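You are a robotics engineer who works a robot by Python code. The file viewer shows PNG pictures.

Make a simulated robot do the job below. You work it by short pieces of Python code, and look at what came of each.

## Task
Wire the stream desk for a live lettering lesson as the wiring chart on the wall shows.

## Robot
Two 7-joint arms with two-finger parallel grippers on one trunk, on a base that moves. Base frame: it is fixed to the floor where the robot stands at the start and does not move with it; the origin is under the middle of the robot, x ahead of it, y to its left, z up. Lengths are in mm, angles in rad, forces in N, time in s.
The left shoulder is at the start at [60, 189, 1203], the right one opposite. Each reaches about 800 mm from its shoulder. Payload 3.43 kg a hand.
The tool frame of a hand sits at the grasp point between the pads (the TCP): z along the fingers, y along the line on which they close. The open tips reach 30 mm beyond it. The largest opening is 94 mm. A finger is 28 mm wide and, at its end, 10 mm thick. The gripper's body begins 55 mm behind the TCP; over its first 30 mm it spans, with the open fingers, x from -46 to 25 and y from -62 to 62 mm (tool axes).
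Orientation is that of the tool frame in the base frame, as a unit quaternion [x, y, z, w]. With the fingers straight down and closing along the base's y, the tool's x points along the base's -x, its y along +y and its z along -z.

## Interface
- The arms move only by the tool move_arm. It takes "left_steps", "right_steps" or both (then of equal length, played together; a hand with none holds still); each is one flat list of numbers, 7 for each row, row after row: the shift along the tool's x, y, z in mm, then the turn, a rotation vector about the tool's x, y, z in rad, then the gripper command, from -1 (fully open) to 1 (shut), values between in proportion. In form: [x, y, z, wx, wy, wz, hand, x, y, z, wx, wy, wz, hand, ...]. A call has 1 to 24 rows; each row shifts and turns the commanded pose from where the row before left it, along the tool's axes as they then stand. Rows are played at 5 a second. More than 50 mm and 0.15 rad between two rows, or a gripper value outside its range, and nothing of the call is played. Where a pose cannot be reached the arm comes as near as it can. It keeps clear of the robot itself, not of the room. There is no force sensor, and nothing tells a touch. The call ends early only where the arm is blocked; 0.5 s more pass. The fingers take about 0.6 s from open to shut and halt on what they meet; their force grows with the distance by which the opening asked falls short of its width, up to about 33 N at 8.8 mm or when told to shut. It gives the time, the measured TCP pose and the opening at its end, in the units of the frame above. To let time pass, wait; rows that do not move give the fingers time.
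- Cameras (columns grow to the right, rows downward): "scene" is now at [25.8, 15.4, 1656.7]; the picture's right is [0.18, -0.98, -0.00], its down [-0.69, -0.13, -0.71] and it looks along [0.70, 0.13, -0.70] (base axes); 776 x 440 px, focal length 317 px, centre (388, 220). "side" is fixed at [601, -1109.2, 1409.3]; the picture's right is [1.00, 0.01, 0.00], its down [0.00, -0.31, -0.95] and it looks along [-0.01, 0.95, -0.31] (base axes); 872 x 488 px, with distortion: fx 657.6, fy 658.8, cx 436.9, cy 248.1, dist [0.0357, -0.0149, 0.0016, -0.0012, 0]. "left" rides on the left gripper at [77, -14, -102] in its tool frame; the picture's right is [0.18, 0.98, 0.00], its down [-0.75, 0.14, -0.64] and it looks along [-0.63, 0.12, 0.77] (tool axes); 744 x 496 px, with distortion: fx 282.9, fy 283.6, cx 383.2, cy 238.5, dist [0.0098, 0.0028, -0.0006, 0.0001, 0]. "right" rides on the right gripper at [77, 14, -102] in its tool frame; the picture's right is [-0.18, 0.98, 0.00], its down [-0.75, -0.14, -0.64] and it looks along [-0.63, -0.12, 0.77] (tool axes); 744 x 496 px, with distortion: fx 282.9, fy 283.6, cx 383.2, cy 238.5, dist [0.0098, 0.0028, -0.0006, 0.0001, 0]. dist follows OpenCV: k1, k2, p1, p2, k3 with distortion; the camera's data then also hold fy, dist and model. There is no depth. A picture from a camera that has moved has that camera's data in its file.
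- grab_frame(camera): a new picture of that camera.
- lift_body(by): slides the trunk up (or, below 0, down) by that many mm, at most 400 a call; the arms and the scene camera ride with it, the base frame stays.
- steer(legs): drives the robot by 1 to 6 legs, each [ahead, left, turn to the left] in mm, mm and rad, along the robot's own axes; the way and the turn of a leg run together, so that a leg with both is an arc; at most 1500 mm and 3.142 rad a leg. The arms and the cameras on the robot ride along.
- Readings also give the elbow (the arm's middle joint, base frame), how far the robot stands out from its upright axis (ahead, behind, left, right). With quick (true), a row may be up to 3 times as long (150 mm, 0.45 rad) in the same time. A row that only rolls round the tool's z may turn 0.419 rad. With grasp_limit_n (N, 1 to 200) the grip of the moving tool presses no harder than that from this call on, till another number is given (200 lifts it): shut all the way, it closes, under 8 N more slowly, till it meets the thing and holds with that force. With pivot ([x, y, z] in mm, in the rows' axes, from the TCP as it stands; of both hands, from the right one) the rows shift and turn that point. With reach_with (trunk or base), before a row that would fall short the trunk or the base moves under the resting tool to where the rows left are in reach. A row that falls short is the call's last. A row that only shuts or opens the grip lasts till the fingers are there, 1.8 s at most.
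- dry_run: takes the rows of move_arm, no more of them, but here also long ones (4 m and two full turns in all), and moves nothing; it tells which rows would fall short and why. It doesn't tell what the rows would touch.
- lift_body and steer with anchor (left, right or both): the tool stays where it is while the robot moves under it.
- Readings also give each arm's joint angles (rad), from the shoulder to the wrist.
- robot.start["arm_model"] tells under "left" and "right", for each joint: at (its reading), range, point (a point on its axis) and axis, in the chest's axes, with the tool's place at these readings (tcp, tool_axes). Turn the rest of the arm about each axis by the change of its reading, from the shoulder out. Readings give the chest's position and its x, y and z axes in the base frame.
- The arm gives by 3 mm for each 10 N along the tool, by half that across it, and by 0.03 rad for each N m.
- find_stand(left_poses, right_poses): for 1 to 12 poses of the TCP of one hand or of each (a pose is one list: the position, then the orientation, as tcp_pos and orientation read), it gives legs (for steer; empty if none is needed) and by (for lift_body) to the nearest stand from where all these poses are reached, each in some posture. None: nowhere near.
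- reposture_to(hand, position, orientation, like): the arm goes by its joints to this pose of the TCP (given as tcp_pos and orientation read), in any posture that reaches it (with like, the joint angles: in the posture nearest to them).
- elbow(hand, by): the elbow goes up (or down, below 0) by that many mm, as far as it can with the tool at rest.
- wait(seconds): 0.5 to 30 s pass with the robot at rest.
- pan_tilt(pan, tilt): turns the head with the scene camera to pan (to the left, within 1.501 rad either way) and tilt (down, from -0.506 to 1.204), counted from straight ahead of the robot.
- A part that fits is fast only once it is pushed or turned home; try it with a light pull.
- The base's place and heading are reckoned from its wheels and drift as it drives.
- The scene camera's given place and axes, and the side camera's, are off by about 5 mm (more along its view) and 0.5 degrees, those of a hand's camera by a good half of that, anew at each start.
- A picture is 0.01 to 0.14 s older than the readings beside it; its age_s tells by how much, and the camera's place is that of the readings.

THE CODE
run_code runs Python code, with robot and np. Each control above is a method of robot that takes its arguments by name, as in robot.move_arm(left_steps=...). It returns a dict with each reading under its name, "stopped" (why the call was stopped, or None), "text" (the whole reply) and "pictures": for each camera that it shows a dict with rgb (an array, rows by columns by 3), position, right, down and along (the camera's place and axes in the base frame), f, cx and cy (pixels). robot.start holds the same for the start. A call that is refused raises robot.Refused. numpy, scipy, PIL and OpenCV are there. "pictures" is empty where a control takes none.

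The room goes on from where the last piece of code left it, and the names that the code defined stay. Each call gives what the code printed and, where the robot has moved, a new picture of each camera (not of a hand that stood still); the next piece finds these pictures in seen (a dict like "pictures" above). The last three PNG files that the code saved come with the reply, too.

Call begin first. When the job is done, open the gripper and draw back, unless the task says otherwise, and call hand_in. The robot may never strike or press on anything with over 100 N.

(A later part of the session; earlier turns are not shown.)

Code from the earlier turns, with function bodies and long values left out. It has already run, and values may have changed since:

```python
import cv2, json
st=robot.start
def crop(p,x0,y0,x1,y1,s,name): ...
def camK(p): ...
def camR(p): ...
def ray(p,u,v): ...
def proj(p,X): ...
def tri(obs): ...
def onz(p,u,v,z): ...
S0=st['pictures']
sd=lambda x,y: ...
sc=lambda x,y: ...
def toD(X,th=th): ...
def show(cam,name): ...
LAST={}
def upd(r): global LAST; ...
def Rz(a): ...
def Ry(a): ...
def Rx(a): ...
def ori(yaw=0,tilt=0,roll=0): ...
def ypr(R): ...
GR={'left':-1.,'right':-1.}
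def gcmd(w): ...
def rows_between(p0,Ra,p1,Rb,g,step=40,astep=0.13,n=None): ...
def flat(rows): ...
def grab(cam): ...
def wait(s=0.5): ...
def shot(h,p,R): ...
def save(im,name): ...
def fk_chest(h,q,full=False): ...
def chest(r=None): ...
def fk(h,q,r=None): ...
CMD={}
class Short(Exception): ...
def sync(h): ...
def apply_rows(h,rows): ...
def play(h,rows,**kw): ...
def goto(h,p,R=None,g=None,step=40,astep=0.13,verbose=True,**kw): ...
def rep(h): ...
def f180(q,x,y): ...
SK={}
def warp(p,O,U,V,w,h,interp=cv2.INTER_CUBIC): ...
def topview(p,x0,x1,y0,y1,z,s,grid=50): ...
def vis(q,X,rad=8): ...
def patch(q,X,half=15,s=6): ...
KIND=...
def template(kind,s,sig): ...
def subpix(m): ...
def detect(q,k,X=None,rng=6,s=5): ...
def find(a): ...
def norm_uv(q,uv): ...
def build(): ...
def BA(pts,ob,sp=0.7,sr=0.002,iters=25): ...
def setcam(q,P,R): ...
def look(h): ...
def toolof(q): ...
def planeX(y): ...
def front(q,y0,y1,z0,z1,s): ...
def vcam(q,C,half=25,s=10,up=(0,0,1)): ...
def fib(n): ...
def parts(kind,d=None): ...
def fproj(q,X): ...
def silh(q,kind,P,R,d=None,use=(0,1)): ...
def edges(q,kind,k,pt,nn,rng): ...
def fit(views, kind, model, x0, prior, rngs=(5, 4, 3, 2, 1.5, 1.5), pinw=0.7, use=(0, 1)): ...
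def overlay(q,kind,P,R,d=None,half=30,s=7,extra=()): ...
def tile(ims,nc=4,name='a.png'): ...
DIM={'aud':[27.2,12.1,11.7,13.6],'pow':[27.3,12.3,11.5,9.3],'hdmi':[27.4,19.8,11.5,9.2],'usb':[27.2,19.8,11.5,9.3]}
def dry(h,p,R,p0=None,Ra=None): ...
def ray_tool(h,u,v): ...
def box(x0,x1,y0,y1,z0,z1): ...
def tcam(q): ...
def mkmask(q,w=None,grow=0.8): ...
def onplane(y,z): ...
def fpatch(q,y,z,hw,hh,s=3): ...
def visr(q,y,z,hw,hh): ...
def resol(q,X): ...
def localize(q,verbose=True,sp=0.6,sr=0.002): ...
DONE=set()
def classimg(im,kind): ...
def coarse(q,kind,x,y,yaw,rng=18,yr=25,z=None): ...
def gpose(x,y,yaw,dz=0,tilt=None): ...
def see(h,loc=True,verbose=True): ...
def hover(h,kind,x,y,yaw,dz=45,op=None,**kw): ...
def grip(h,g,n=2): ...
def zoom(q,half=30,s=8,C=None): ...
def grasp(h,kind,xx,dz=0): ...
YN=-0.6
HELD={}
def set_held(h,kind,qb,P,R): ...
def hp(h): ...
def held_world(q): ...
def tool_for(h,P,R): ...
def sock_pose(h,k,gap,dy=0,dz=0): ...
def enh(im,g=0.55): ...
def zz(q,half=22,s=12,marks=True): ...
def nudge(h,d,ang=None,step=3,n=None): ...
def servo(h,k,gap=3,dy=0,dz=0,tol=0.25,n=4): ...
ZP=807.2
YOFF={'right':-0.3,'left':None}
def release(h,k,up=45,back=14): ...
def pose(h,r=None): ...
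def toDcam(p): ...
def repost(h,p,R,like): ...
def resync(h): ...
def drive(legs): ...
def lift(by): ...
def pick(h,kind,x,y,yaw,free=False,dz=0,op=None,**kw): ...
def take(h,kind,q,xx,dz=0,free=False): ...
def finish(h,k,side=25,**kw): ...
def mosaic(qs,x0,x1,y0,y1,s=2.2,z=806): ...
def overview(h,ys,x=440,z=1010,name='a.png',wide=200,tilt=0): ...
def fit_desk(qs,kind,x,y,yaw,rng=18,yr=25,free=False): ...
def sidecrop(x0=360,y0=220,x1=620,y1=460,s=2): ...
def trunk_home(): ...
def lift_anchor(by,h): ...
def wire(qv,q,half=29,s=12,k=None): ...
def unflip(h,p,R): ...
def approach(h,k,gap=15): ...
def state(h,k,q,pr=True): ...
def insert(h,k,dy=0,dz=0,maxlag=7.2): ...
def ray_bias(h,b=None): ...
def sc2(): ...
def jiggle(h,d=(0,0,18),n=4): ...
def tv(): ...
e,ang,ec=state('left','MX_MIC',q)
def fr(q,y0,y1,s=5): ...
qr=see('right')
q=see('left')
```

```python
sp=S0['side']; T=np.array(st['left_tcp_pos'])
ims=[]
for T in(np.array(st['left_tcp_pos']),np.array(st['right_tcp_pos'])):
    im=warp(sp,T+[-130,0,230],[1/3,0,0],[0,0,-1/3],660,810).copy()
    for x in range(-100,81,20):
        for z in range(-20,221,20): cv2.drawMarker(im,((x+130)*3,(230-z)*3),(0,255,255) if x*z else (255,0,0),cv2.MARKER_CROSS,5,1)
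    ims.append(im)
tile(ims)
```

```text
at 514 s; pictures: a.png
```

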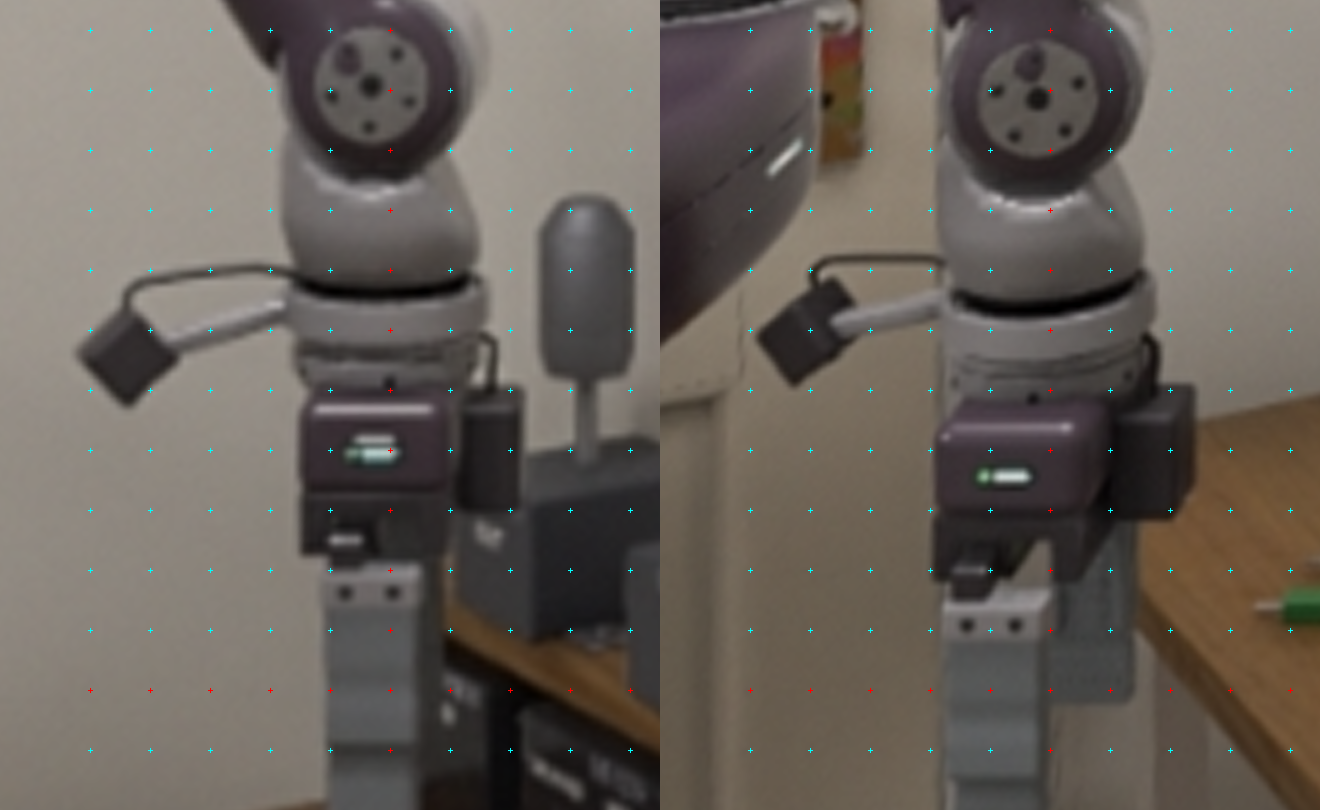

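```python
def st_(h,k):
    q=see(h,verbose=False); e,ang,ec=state(h,k,q); print('  tip',e,'ang',np.degrees(ang),'lag',ec-e-HELD[h]['base']); return q,e,ec-e-HELD[h]['base']
h,k='left','MX_MIC'
nudge(h,[0,0,1.2],np.radians([0,2.0,0]),n=3); q,e,lag=st_(h,k)
nudge(h,[0,0,1.2],n=2); q,e,lag=st_(h,k); ims=[zz(q)]
for i in range(5):
    nudge(h,[2,0,0],step=1.2); q,e,lag=st_(h,k)
    if lag[0]>6: break
qr=see('right'); tile(ims+[zz(q),wire(qr,q,half=26,s=10)])
```

```text
tip [ 9.2   0.04 -2.68] ang [-0.34  2.41 -0.22] lag [ 0.48 -0.03  0.59]
  tip [ 9.28  0.02 -2.74] ang [-0.32  2.53 -0.18] lag [ 0.4  -0.01  1.85]
  tip [ 9.33  0.01 -2.79] ang [-0.32  2.79 -0.15] lag [ 2.35 -0.    1.9 ]
  tip [ 9.24  0.03 -2.75] ang [-0.36  3.2  -0.22] lag [ 4.45 -0.02  1.86]
  tip [ 9.85  0.02 -2.83] ang [-0.33  3.33 -0.19] lag [ 5.83 -0.01  1.94]
  tip [12.47  0.03 -2.63] ang [-0.35  3.11 -0.23] lag [ 5.22 -0.02  1.74]
  tip [13.63 -0.01 -2.64] ang [-0.34  3.35 -0.15] lag [6.06 0.02 1.75]
 loc right n 6 1 dx [-0.37 -0.31 -0.89  0.04  0.46 -0.75] res 0.21
at 523 s; pictures: scene, left, side, a.png
```

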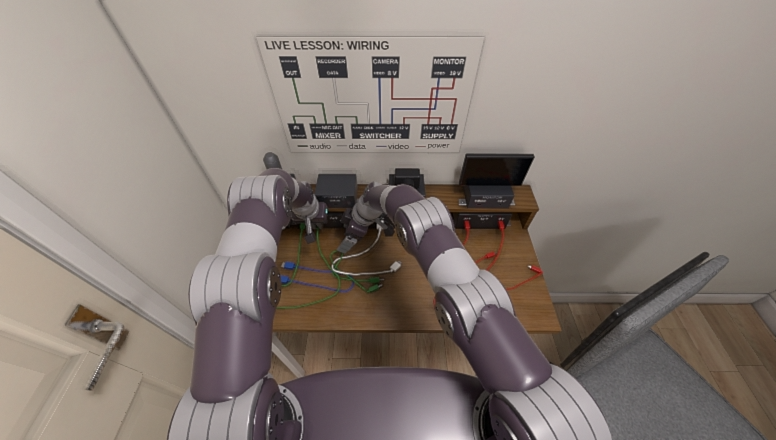

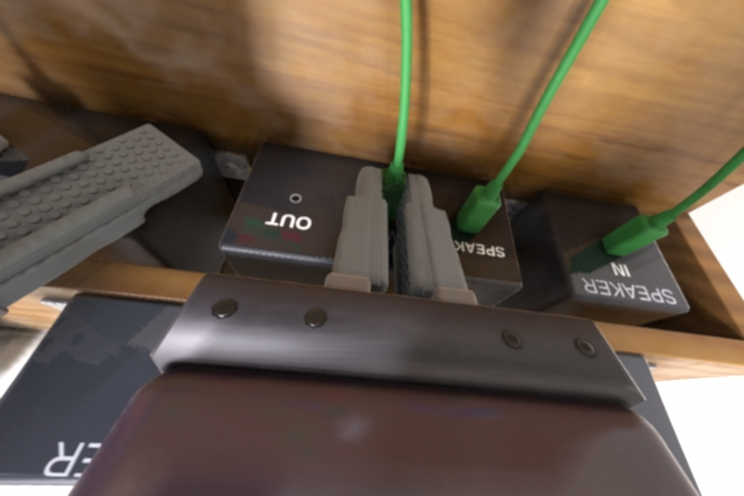

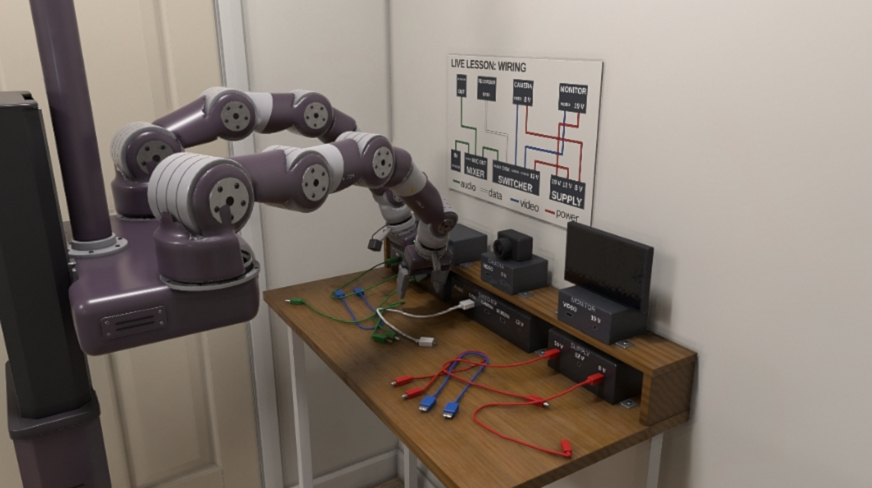

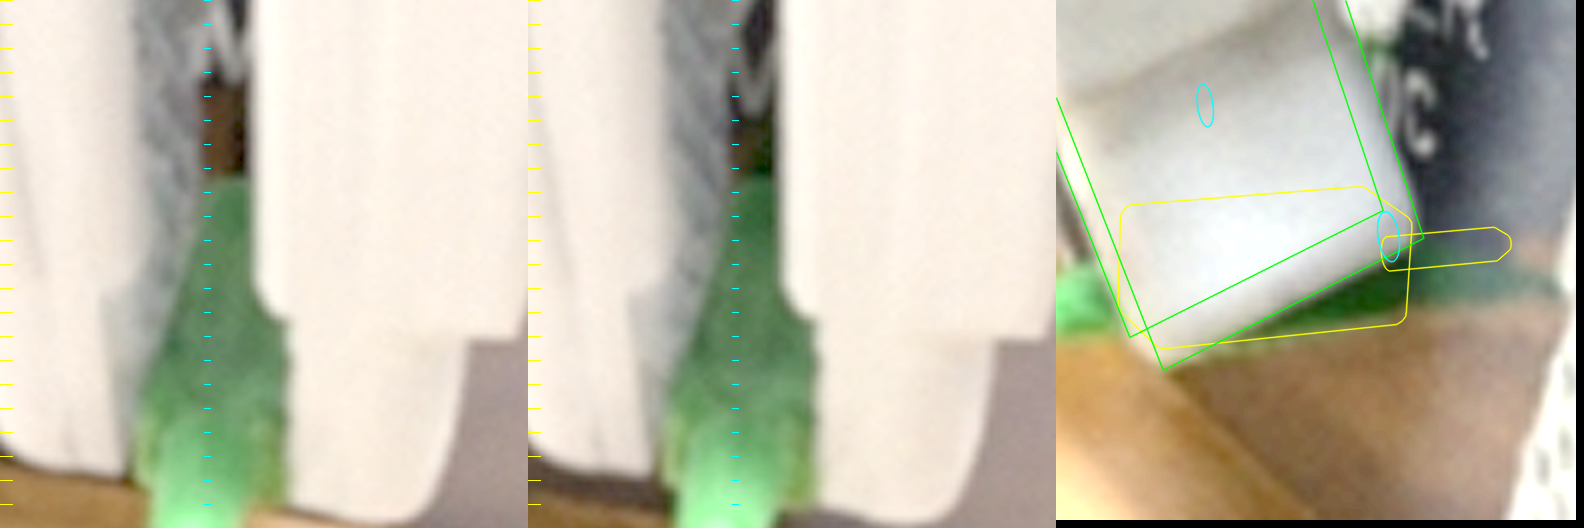

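```python
nudge(h,[0,0,-1.5]); q,e,lag=st_(h,k)
nudge(h,[1.0,0,0]); q,e,lag=st_(h,k); d0=e[0]
nudge(h,[-lag[0]-1.8,0,0],step=2); q,e,lag=st_(h,k); print('moved',d0-e[0])
nudge(h,[2.3,0,0],step=2)
if d0-e[0]<0.5:
    goto('right',[590,-100,940],ori(75,24),step=20,verbose=False); goto('right',[520,-250,980],ori(40,10),verbose=False); goto('right',[430,-480,1010],ori(0,0),verbose=False)
    release(h,k); p,R=CMD[h]; goto(h,p+[-10,0,5],g=gcmd(70),verbose=False); q=see(h)
    save(overlay(q,'aud',SK[k],Rz(YN),s=7,half=28),'b.png')
    p,R=CMD['left']; goto('left',p+[-40,0,60],ori(0,8),verbose=False)
    OV=overview('left',[60,-110])
```

```text
tip [13.67 -0.01 -2.65] ang [-0.32  3.21 -0.16] lag [6.01 0.02 0.26]
  tip [13.69 -0.01 -2.67] ang [-0.32  3.32 -0.15] lag [6.99 0.02 0.28]
  tip [13.48  0.02 -2.41] ang [-0.27  2.22 -0.09] lag [-1.59 -0.01  0.02]
moved 0.2129496756713749
 loc left n 25 1 dx [-1.19 -1.24  0.09  0.02  0.68 -1.65] res 0.05
at 542 s; pictures: scene, right, left, side, b.png, a.png
```

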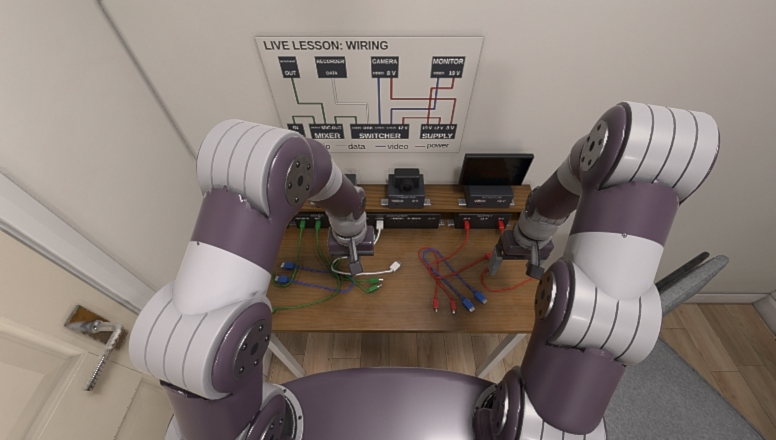

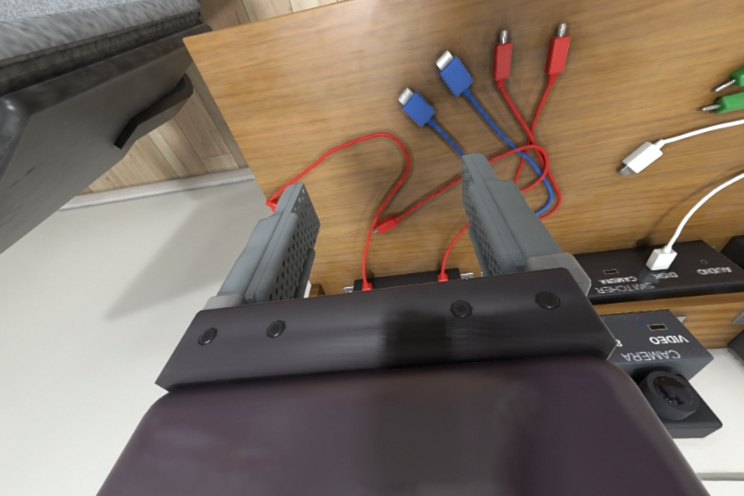

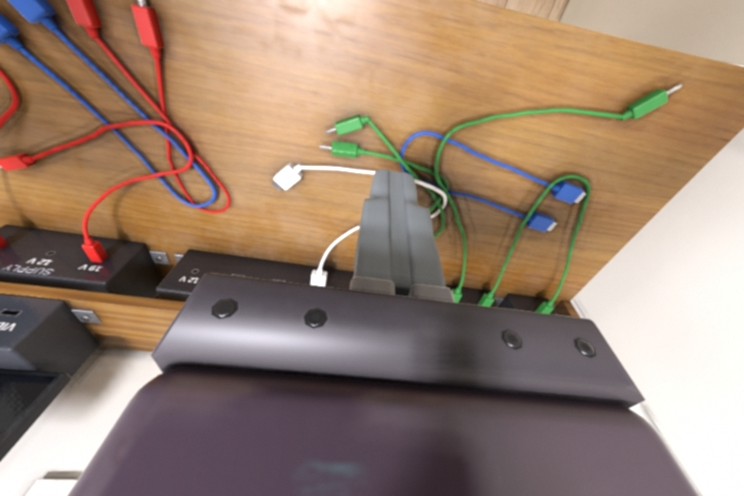

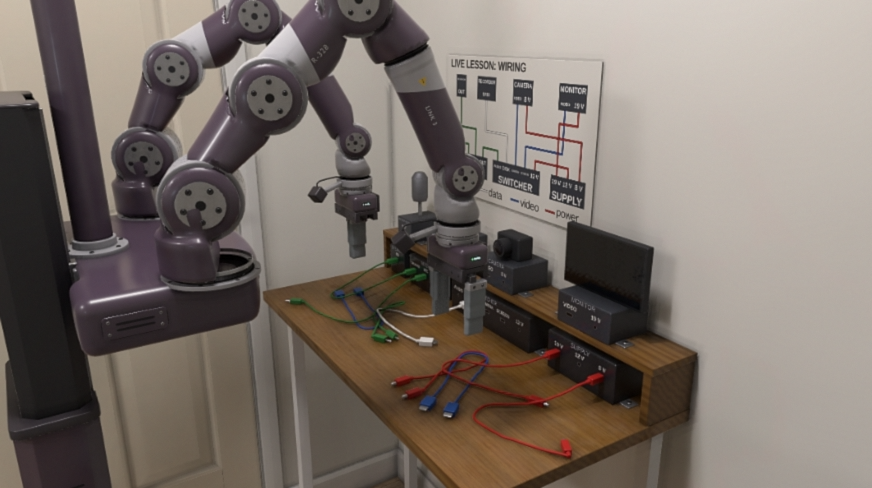

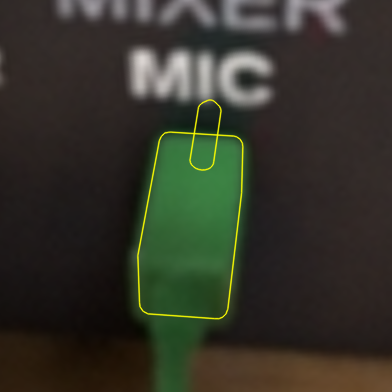

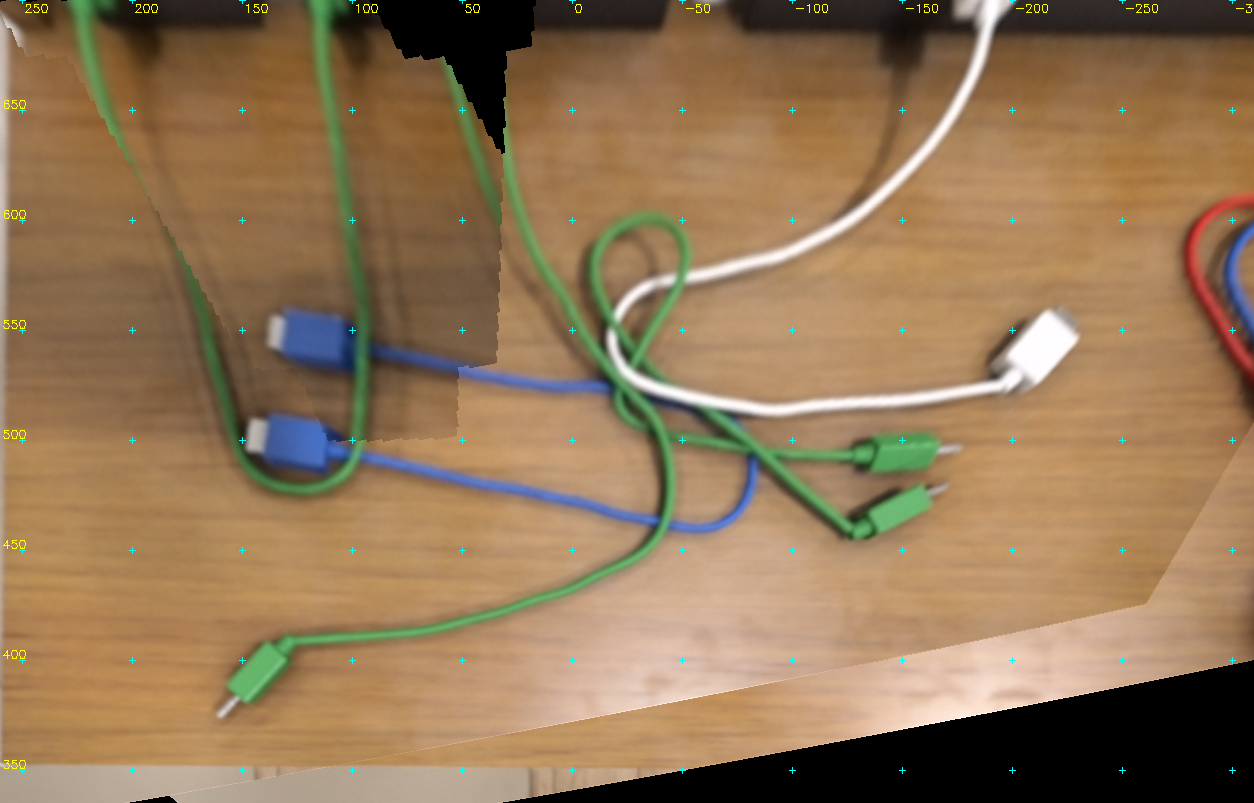

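```python
goto('left',[470,-120,930],ori(-40,10),g=gcmd(30),verbose=False)
q,xx,im=pick('left','aud',476,-161,-63,op=30,rng=8,yr=12)
x1,P1,R1=fit_desk(q,'aud',495,-164,-87,rng=8,yr=12)
tile([im,overlay(q,'aud',P1,R1,half=40,s=6)])
P2=np.array([xx[0],xx[1],ZP]); 
for a,b in((0,1),(-13,1),(-27,1),(0,-1),(-13,-1),(-27,-1),(13,0)):
    print((a,b),Rz(xx[2]).T@(P1+R1@[a,b*6,0]-P2))
```

```text
left p [ 463.07 -137.33  881.9 ] err [-0.45 -0.83  1.3 ] ypr [-62.96  21.92   0.09] w 30.0 q [-0.21  0.27  1.44  1.    1.02  0.34 -1.85] t 544.5
 plug aud [ 474.08 -158.78  -62.15   -0.05    0.24    1.39] e 0.35 n 137 coarse 0.60
 plug aud [ 496.18 -164.59  -85.86   -0.04    0.13    0.13] e 0.45 n 125 coarse 0.60
(0, 1) [17.87 22.32 -0.03]
(-13, 1) [ 5.97 27.55 -0.06]
(-27, 1) [-6.85 33.17 -0.09]
(0, -1) [13.05 11.33 -0.05]
(-13, -1) [ 1.14 16.56 -0.08]
(-27, -1) [-11.67  22.19  -0.12]
(13, 0) [27.36 11.6  -0.01]
at 545 s; pictures: scene, left, side, a.png
```

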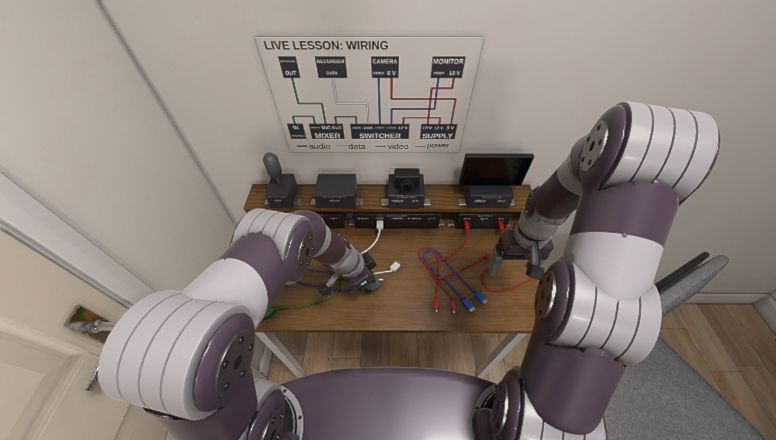

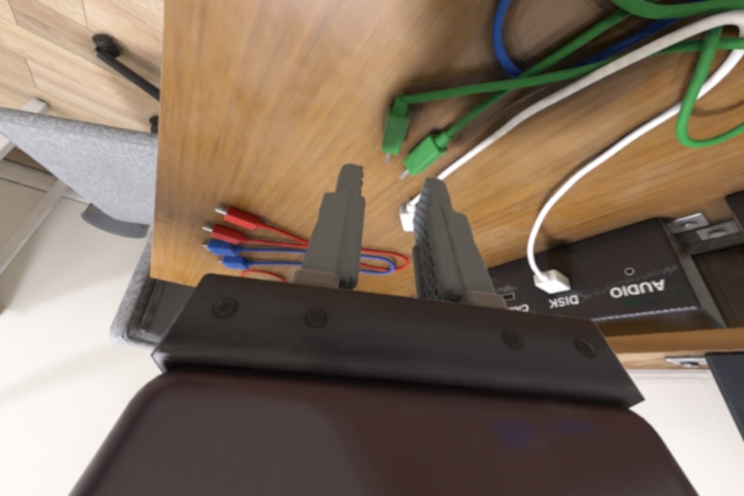

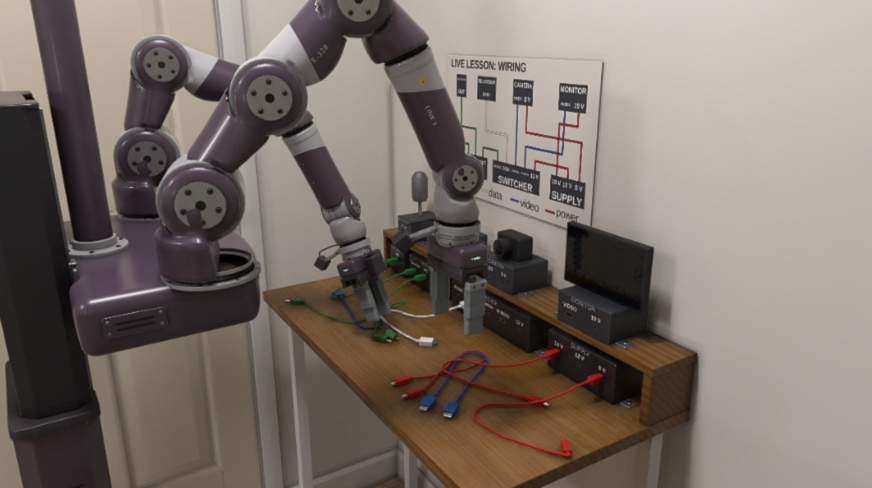

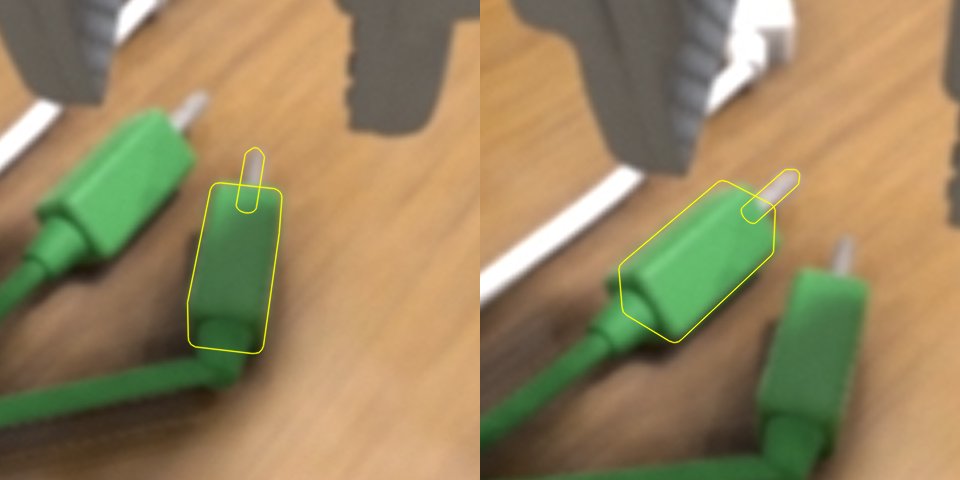

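```python
def fit_roll(qs,kind,x,y,yaw,rolls=(-30,-15,0,15,30),rng=6,yr=7.5):
    qs=qs if isinstance(qs,list) else [qs]
    cx,cy,ca,sc_=coarse(qs[0],kind,x,y,yaw,rng,yr); L,W,H,_=DIM[kind]
    def mdl(x):
        a=np.radians(x[5]); z=ZP+(H/2-1.5)*(abs(np.cos(a))-1)+(W/2-1.5)*abs(np.sin(a))+x[3]
        return np.array([x[0],x[1],z]),Rz(x[2])@Ry(-x[4])@Rx(x[5]),None
    res=[fit(qs,kind,mdl,[cx,cy,ca,0,0,r0],lambda x:x[3:]*np.array([5,0.5,0.01]),rngs=(3,2,1.5,1.5)) for r0 in rolls]
    xx,e,n=min(res,key=lambda t:t[1]); print(' plug',kind,xx,'e %.2f n %d'%(e,n),[(round(t[0][5]),round(t[1],2)) for t in res]); return xx,mdl(xx)[0],mdl(xx)[1]
x2,P2,R2=fit_roll(q,'aud',*xx[:3]); x1,P1,R1=fit_roll(q,'aud',*x1[:3])
def take(h,kind,q,xx,dz=0,free=False,op=None,roll=False):
    p,R=gpose(*xx[:3],dz); off=np.clip(toolof(q)[0]-q['cmd'][0],-3,3)*0.6
    if op is not None: GR[h]=gcmd(op)
    goto(h,p-off+[0,0,20],R,step=15,verbose=False); goto(h,p-off,R,step=6,verbose=False)
    qa=see(h,False); print(' at bottom',toolof(qa)[0]-p)
    xa,Pa,Ra=fit_roll(qa,kind,*xx[:3],rolls=(xx[5],)) if roll else fit_desk(qa,kind,*xx[:3],rng=6,yr=5,free=free)
    if op is None: grip(h,gcmd(DIM[kind][1]+5),2)
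    grip(h,1,3); qb=see(h,False)
    set_held(h,kind,qa,Pa,Ra); HELD[h]['t'][1]=YOFF[h]; ray_bias(h)
    HELD[h]['qb']=qb; print(' w',LAST[h+'_grip_width'])
    return [overlay(qa,kind,Pa,Ra,s=6),enh(overlay(qb,kind,*held_world(qb),s=6))]
ims=[overlay(q,'aud',P2,R2,s=6),overlay(q,'aud',P1,R1,s=6)]
ims+=take('left','aud',q,x2,op=20,roll=True)
tile(ims)
```

```text
plug aud [ 473.75 -158.43  -62.42   -0.02   -0.24    4.35] e 0.28 n 137 [(4, np.float64(0.29)), (4, np.float64(0.28)), (4, np.float64(0.28)), (5, np.float64(0.29)), (3, np.float64(0.29))]
 plug aud [ 494.89 -164.05  -85.39   -0.01   -1.51  -33.64] e 0.30 n 124 [(-34, np.float64(0.3)), (-34, np.float64(0.32)), (8, np.float64(0.41)), (8, np.float64(0.41)), (8, np.float64(0.42))]
 at bottom [-0.26  0.14  0.47]
 plug aud [ 477.46 -164.67  -63.5    -0.02    0.57   14.47] e 0.28 n 103 [(14, np.float64(0.28))]
 held [-21.82   0.51  39.06] pitch 0.32
 w 10.5
at 549 s; pictures: scene, left, side, a.png
```

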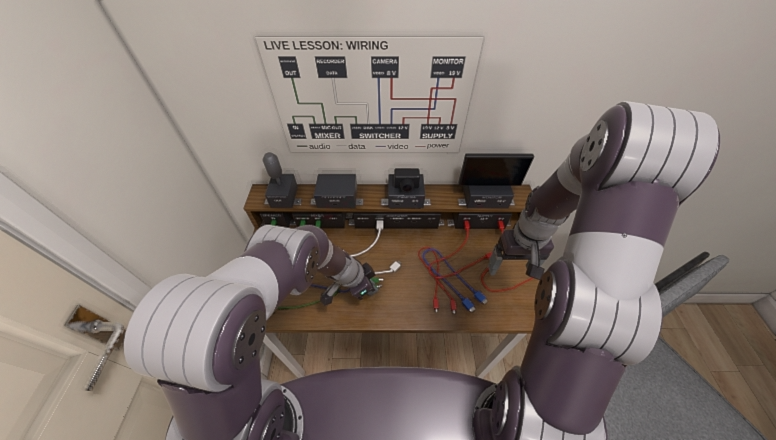

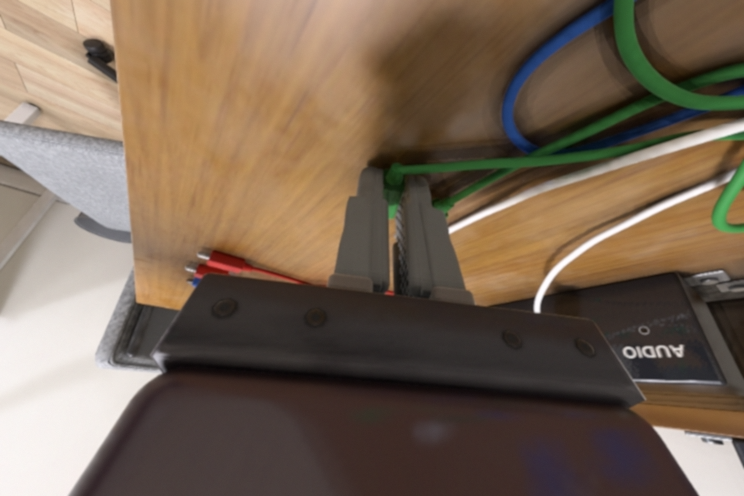

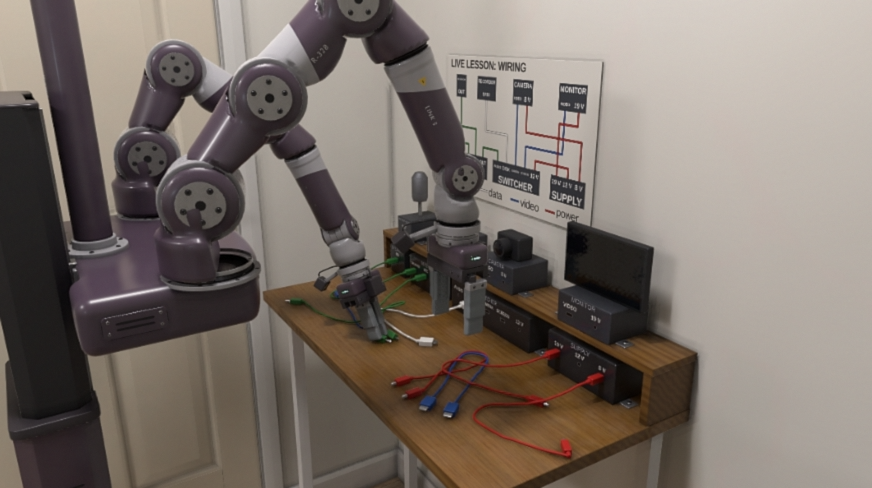

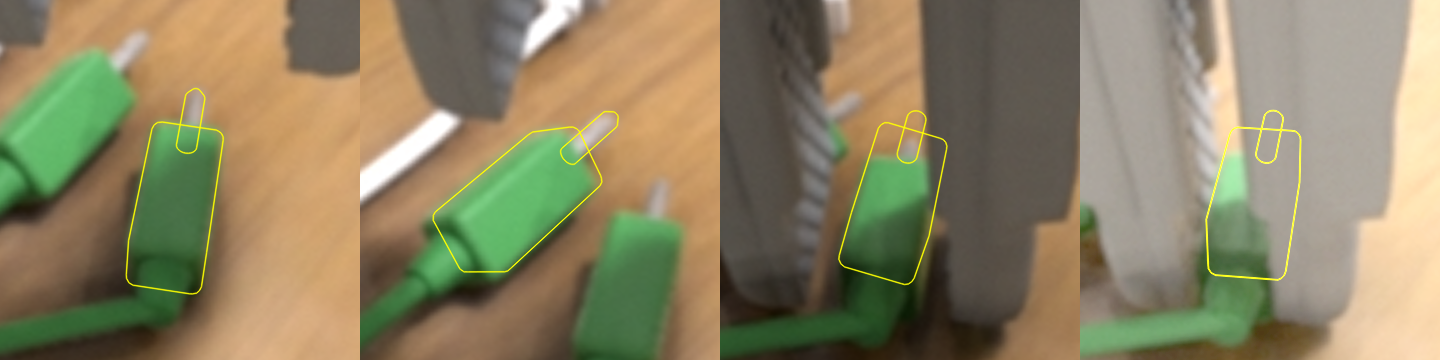

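```python
def fit_held(h,qb,P0,dims,zax,pitchw=0.5):
    p,Rt=toolof(qb); kind=HELD[h]['kind']; yaw=ypr(Rt)[0]; f=Rz(yaw)[:,0]
    t0=Rt.T@(P0-p); t0[1]=YOFF[h]; Pb=p+Rt@t0; Pb[2]=zax
    mdl=lambda x:(Pb+f*x[0]+Rt[:,1]*x[1],Rz(yaw)@Ry(-x[2]),dims)
    x,e,n=fit([qb],kind,mdl,[0,0,0],lambda x:x*np.array([0.02,1.5,pitchw]),rngs=(3,2,1.5,1.5),use=(0,))
    P,R,_=mdl(x); print(' fit_held',x,e,n); set_keep=HELD[h]['qb']; set_held(h,kind,qb,P,R); HELD[h]['t'][1]=YOFF[h]; HELD[h]['qb']=set_keep; HELD[h]['dims']=dims
    return enh(overlay(qb,kind,P,R,d=dims,s=8,half=25))
qb=HELD['left']['qb']
im=fit_held('left',qb,P2,[27.2,10.9,12.1,13.6],806.7)
p,R=CMD['left']; goto('left',p+[0,0,50],step=12,verbose=False)
goto('left',[560,-115,905],ori(-20,10),step=12,verbose=False)
approach('left','SW_AUD',gap=25)
def sidelook(h,k=None,d=105,dz=6):
    o='right' if h=='left' else 'left'; sg=1 if h=='left' else -1
    p,R=CMD[h]; tgt=np.array([min(p[0]-8,615),p[1]-sg*d,p[2]+dz])
    goto(o,tgt+[-60,-sg*60,70],ori(sg*50,15),g=gcmd(80),verbose=False)
    goto(o,tgt+[0,0,25],ori(sg*82,26),verbose=False); goto(o,tgt,ori(sg*82,28),step=15,verbose=False)
    return see(o)
def sideaway(h):
    o='right' if h=='left' else 'left'; sg=1 if h=='left' else -1; p,R=CMD[o]
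    goto(o,p+[-25,-sg*20,70],ori(sg*70,22),step=20,verbose=False); goto(o,[500,p[1]-sg*110,max(1000,p[2]+70)],ori(sg*20,5),verbose=False)
qr=sidelook('left',dz=12); q=see('left')
tile([im,zz(qb,s=9),zz(q,s=9),wire(qr,q,half=30,s=9)])
```

```text
fit_held [ 0.22 -0.    0.25] 0.24158427212959707 10
 held [-15.4    0.2   38.04] pitch 0.06
left p [ 591.08 -106.91  887.4 ] err [-0.46  1.41  0.97] ypr [-0.13  9.99 -0.22] w 10.5 q [-0.23  1.02  0.26  1.29 -0.09  0.4   0.31] t 553.8
left p [ 621.06 -107.67  871.2 ] err [-0.48  0.66 -0.23] ypr [-0.33 21.66  0.09] w 10.5 q [-0.24  1.01  0.4   1.21 -0.51  0.18  0.72] t 554.9
 loc right n 9 3 dx [-0.73 -1.   -0.94 -0.06  0.13 -0.24] res 0.37
 loc left n 26 2 dx [-1.25 -1.41 -0.3  -0.26 -1.59 -0.83] res 0.08
at 560 s; pictures: scene, right, left, side
```

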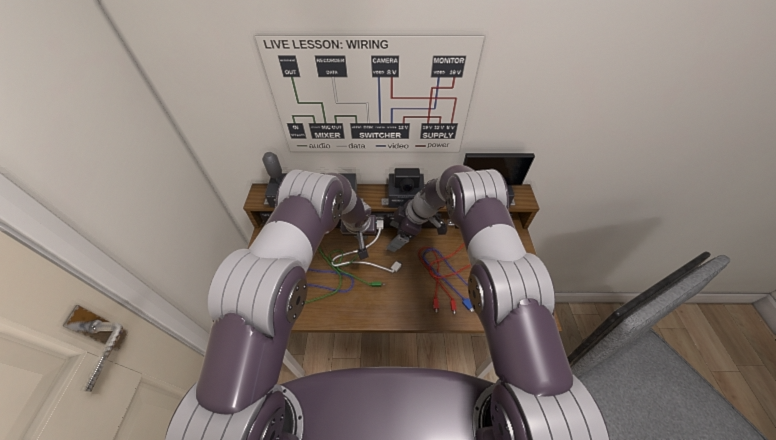

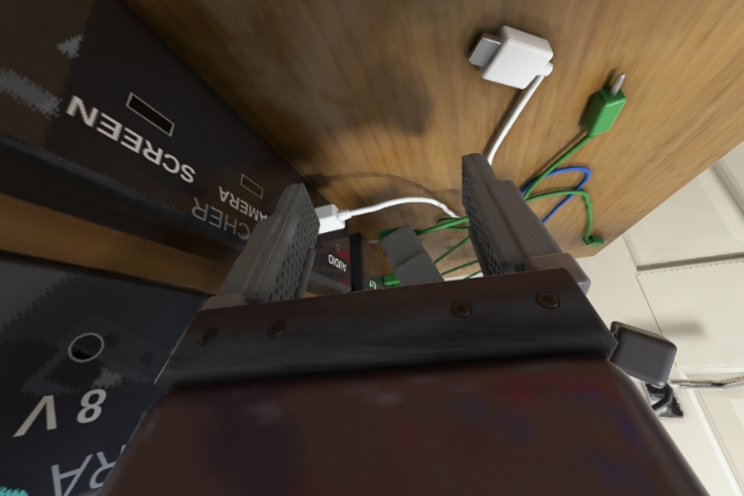

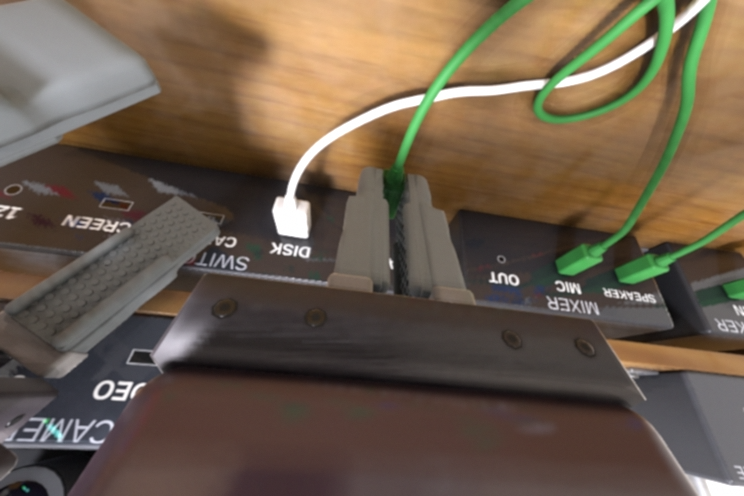

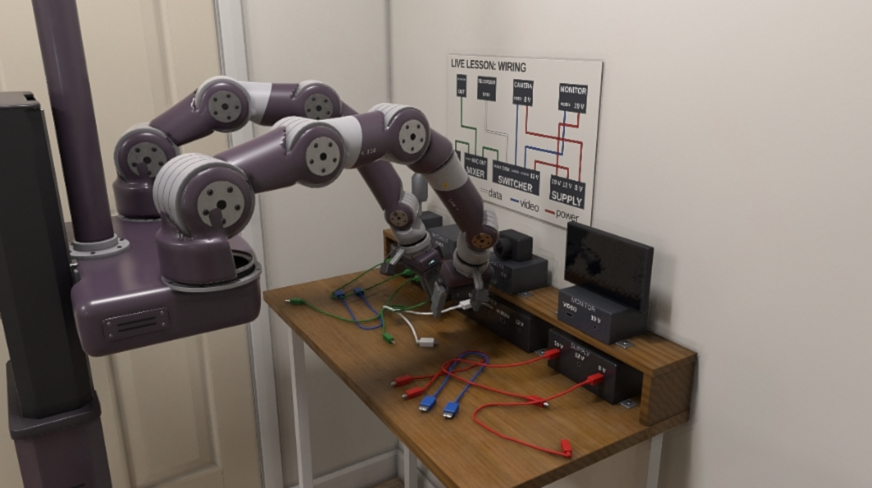

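```python
_tile=tile
def tile(ims,nc=4,name='a.png'):
    ims=list(ims); w=max(i.shape[1] for i in ims); _tile(ims,max(1,min(nc,1900//w)),name)
tile([zz(qb),zz(q),wire(qr,q,half=30,s=9)])
```

```text
at 560 s; pictures: a.png
```

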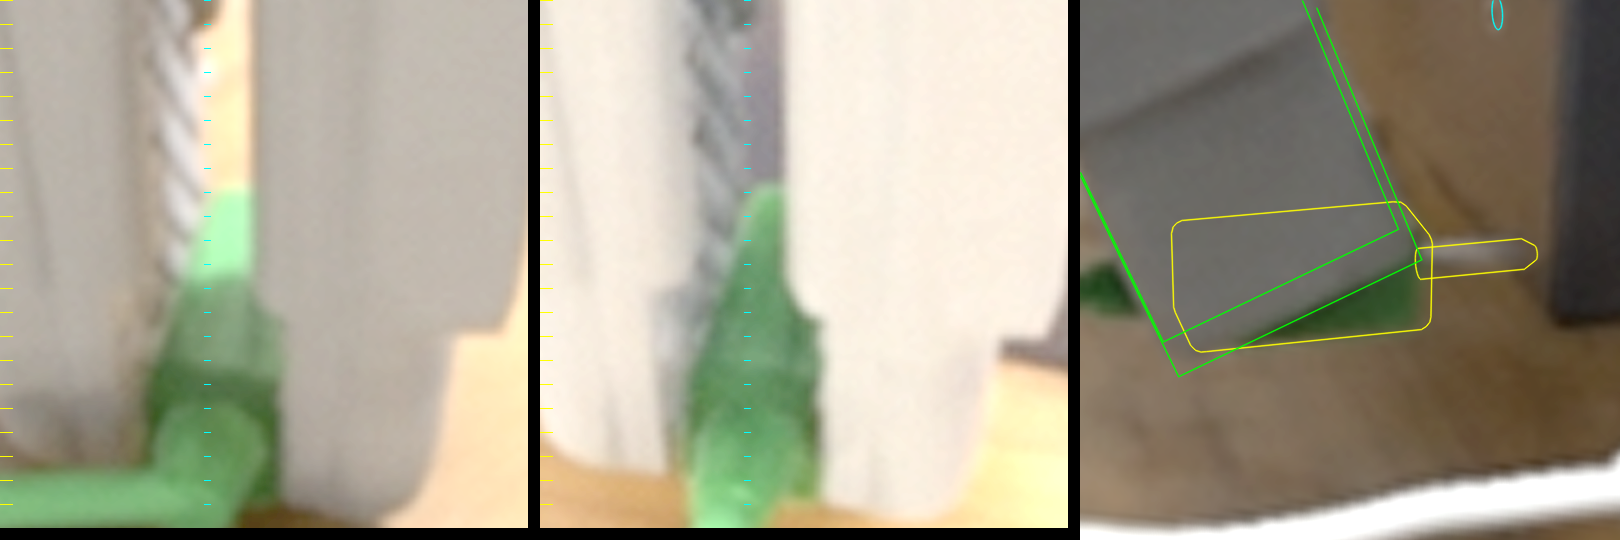

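```python
def adjust(h,df=0,dz=0,pitch=0):
    H=HELD[h]; H['t']=H['t']+H['R']@[df,0,dz]; H['R']=H['R']@Ry(-pitch)
def insert(h,k,dy=0,dz=0,maxlag=7.4):
    Lp=DIM[KIND[k]][3]
    q,e=servo(h,k,gap=3.5,dy=dy,dz=dz,tol=0.3); _,ang,ec=state(h,k,q); base=ec-e; HELD[h]['base']=base; HELD[h]['q0']=q
    print(' start',e,np.degrees(ang),'base',base)
    nudge(h,[-e[0]+3.5,0,0],step=2); prev=None; ok=False; click=False; log=[]
    for i in range(14):
        q=see(h,verbose=False); e,ang,ec=state(h,k,q); lag=ec-e-base; log.append('%.1f/%.1f/%.1f'%(e[0],lag[0],e[2]))
        if prev is not None and e[0]-prev>2.4 and e[0]>Lp-4.5 and plag>3: click=True
        if prev is not None and (click or e[0]>Lp-1.5) and e[0]-prev<0.3 and lag[0]>4.5: ok=True;break
        if lag[0]>maxlag or (lag[0]>3.6 and e[0]<1.0): print('BLOCKED'); break
        d=np.array([1.5 if click else 2.0 if lag[0]>2.5 else 2.5,0,0])
        if e[0]>2.0: d[1]=-0.7*lag[1]; d[2]=-0.6*(lag[2]+0.03*max(lag[0],0))
        prev=e[0]; plag=lag[0]; nudge(h,d,step=1.2)
    HELD[h]['q1']=q; print(' depth/lag/z',' '.join(log),'end',e,'click',click)
    if not ok:
        nudge(h,[-max(lag[0]-0.5,0),0,0],step=2); return False
    d0=e[0]; nudge(h,[-lag[0]-1.8,0,0],step=2); q=see(h,verbose=False); e,_,ec=state(h,k,q)
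    nudge(h,[2.3,0,0],step=2)
    print(' pull test: moved',round(d0-e[0],2)); return d0-e[0]<0.5
adjust('left',-1.6,0.6)
sideaway('left')
tile(finish('left','SW_AUD'),name='b.png')
if 'SW_AUD' in DONE:
    p,R=CMD['left']; goto('left',p+[-40,0,60],ori(0,8),verbose=False)
    OV=overview('left',[-40,-170],wide=150)
```

```text
loc left n 34 4 dx [-1.06 -1.62 -0.05  0.47  0.32 -0.16] res 0.11
 start [-2.9   0.17 -0.01] [0.   0.23 0.13] base [ 1.19 -0.14 -0.  ]
 depth/lag/z 2.6/0.9/0.3 4.0/2.0/0.3 6.9/1.6/0.3 8.1/2.9/0.3 8.9/4.1/0.3 11.9/3.1/0.2 12.7/3.8/0.2 13.0/5.0/0.2 13.1/6.4/0.2 end [13.07 -0.09  0.17] click True
 pull test: moved 0.01
 loc left n 48 5 dx [-1.54 -0.31 -0.6  -0.91 -0.14 -3.32] res 0.08
OK True
at 591 s; pictures: scene, right, left, side, b.png, a.png
```

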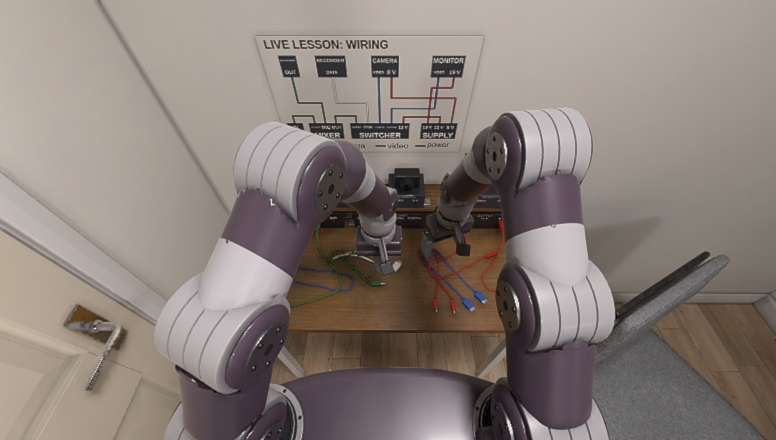

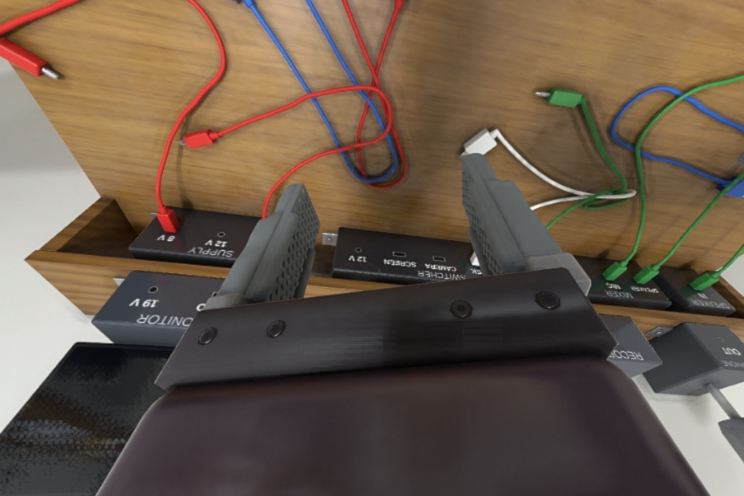

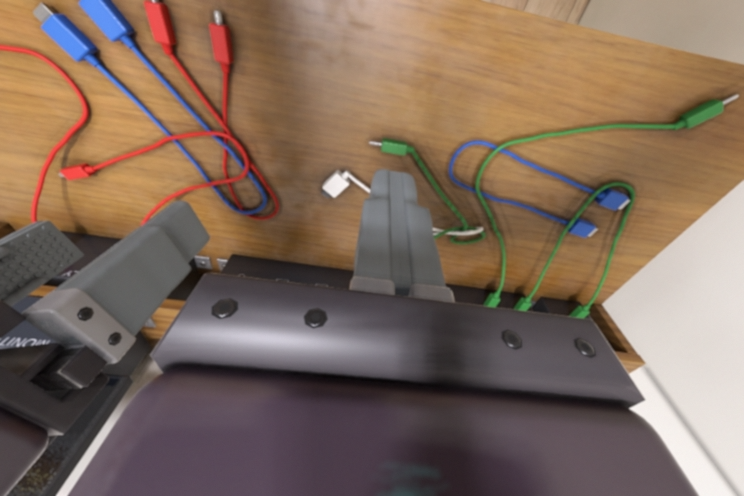

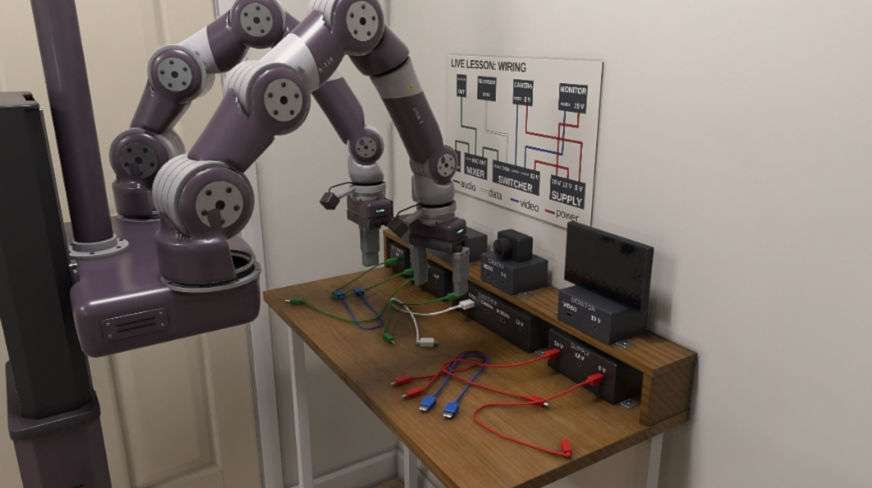

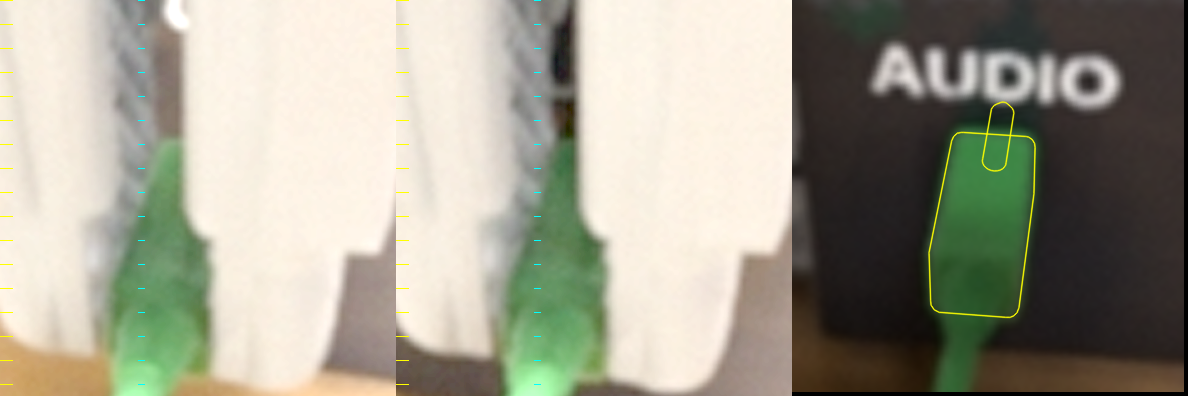

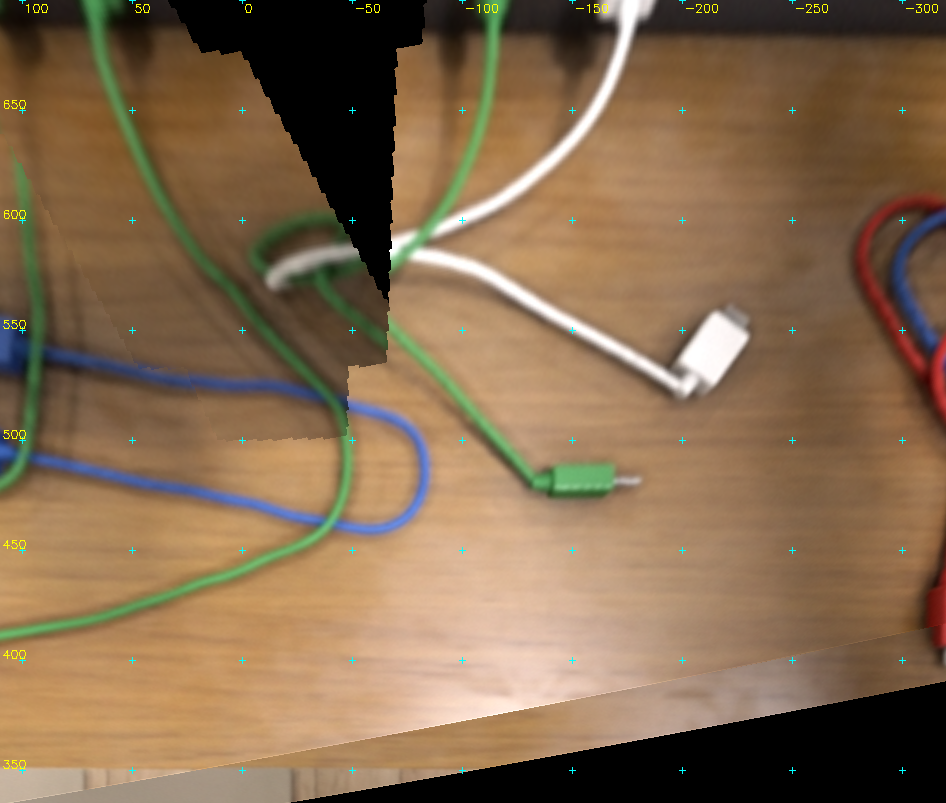

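```python
goto('right',[430,-480,1010],ori(0,0),verbose=False)
goto('left',[470,-130,930],ori(-50,10),g=gcmd(36),verbose=False)
q,xx,im=pick('left','aud',482,-168,-90)
x2,P2,R2=fit_roll(q,'aud',*xx[:3])
ims=[overlay(q,'aud',P2,R2,s=6)]+take('left','aud',q,x2,roll=abs(x2[5])>8)
tile(ims)
```

```text
left p [ 481.98 -139.68  880.8 ] err [-0.02  0.82  0.2 ] ypr [-89.94  22.08  -0.14] w 35.8 q [-0.17  0.61  0.94  1.17  0.85  0.52 -2.18] t 596.4
 plug aud [ 482.77 -166.02  -88.42   -0.06    0.05    1.3 ] e 0.39 n 135 coarse 0.75
 plug aud [ 482.76 -172.85  -89.78   -0.03    0.67    6.95] e 0.26 n 130 [(7, np.float64(0.26)), (7, np.float64(0.26)), (7, np.float64(0.26)), (7, np.float64(0.26)), (7, np.float64(0.26))]
 at bottom [-1.03  0.73  2.09]
 plug aud [ 482.52 -173.54  -88.73   -0.03    0.13    0.86] e 0.42 n 126 coarse 0.41
 held [-15.37   0.98  39.14] pitch 0.11
 w 11.0
at 602 s; pictures: scene, right, left, side, a.png
```

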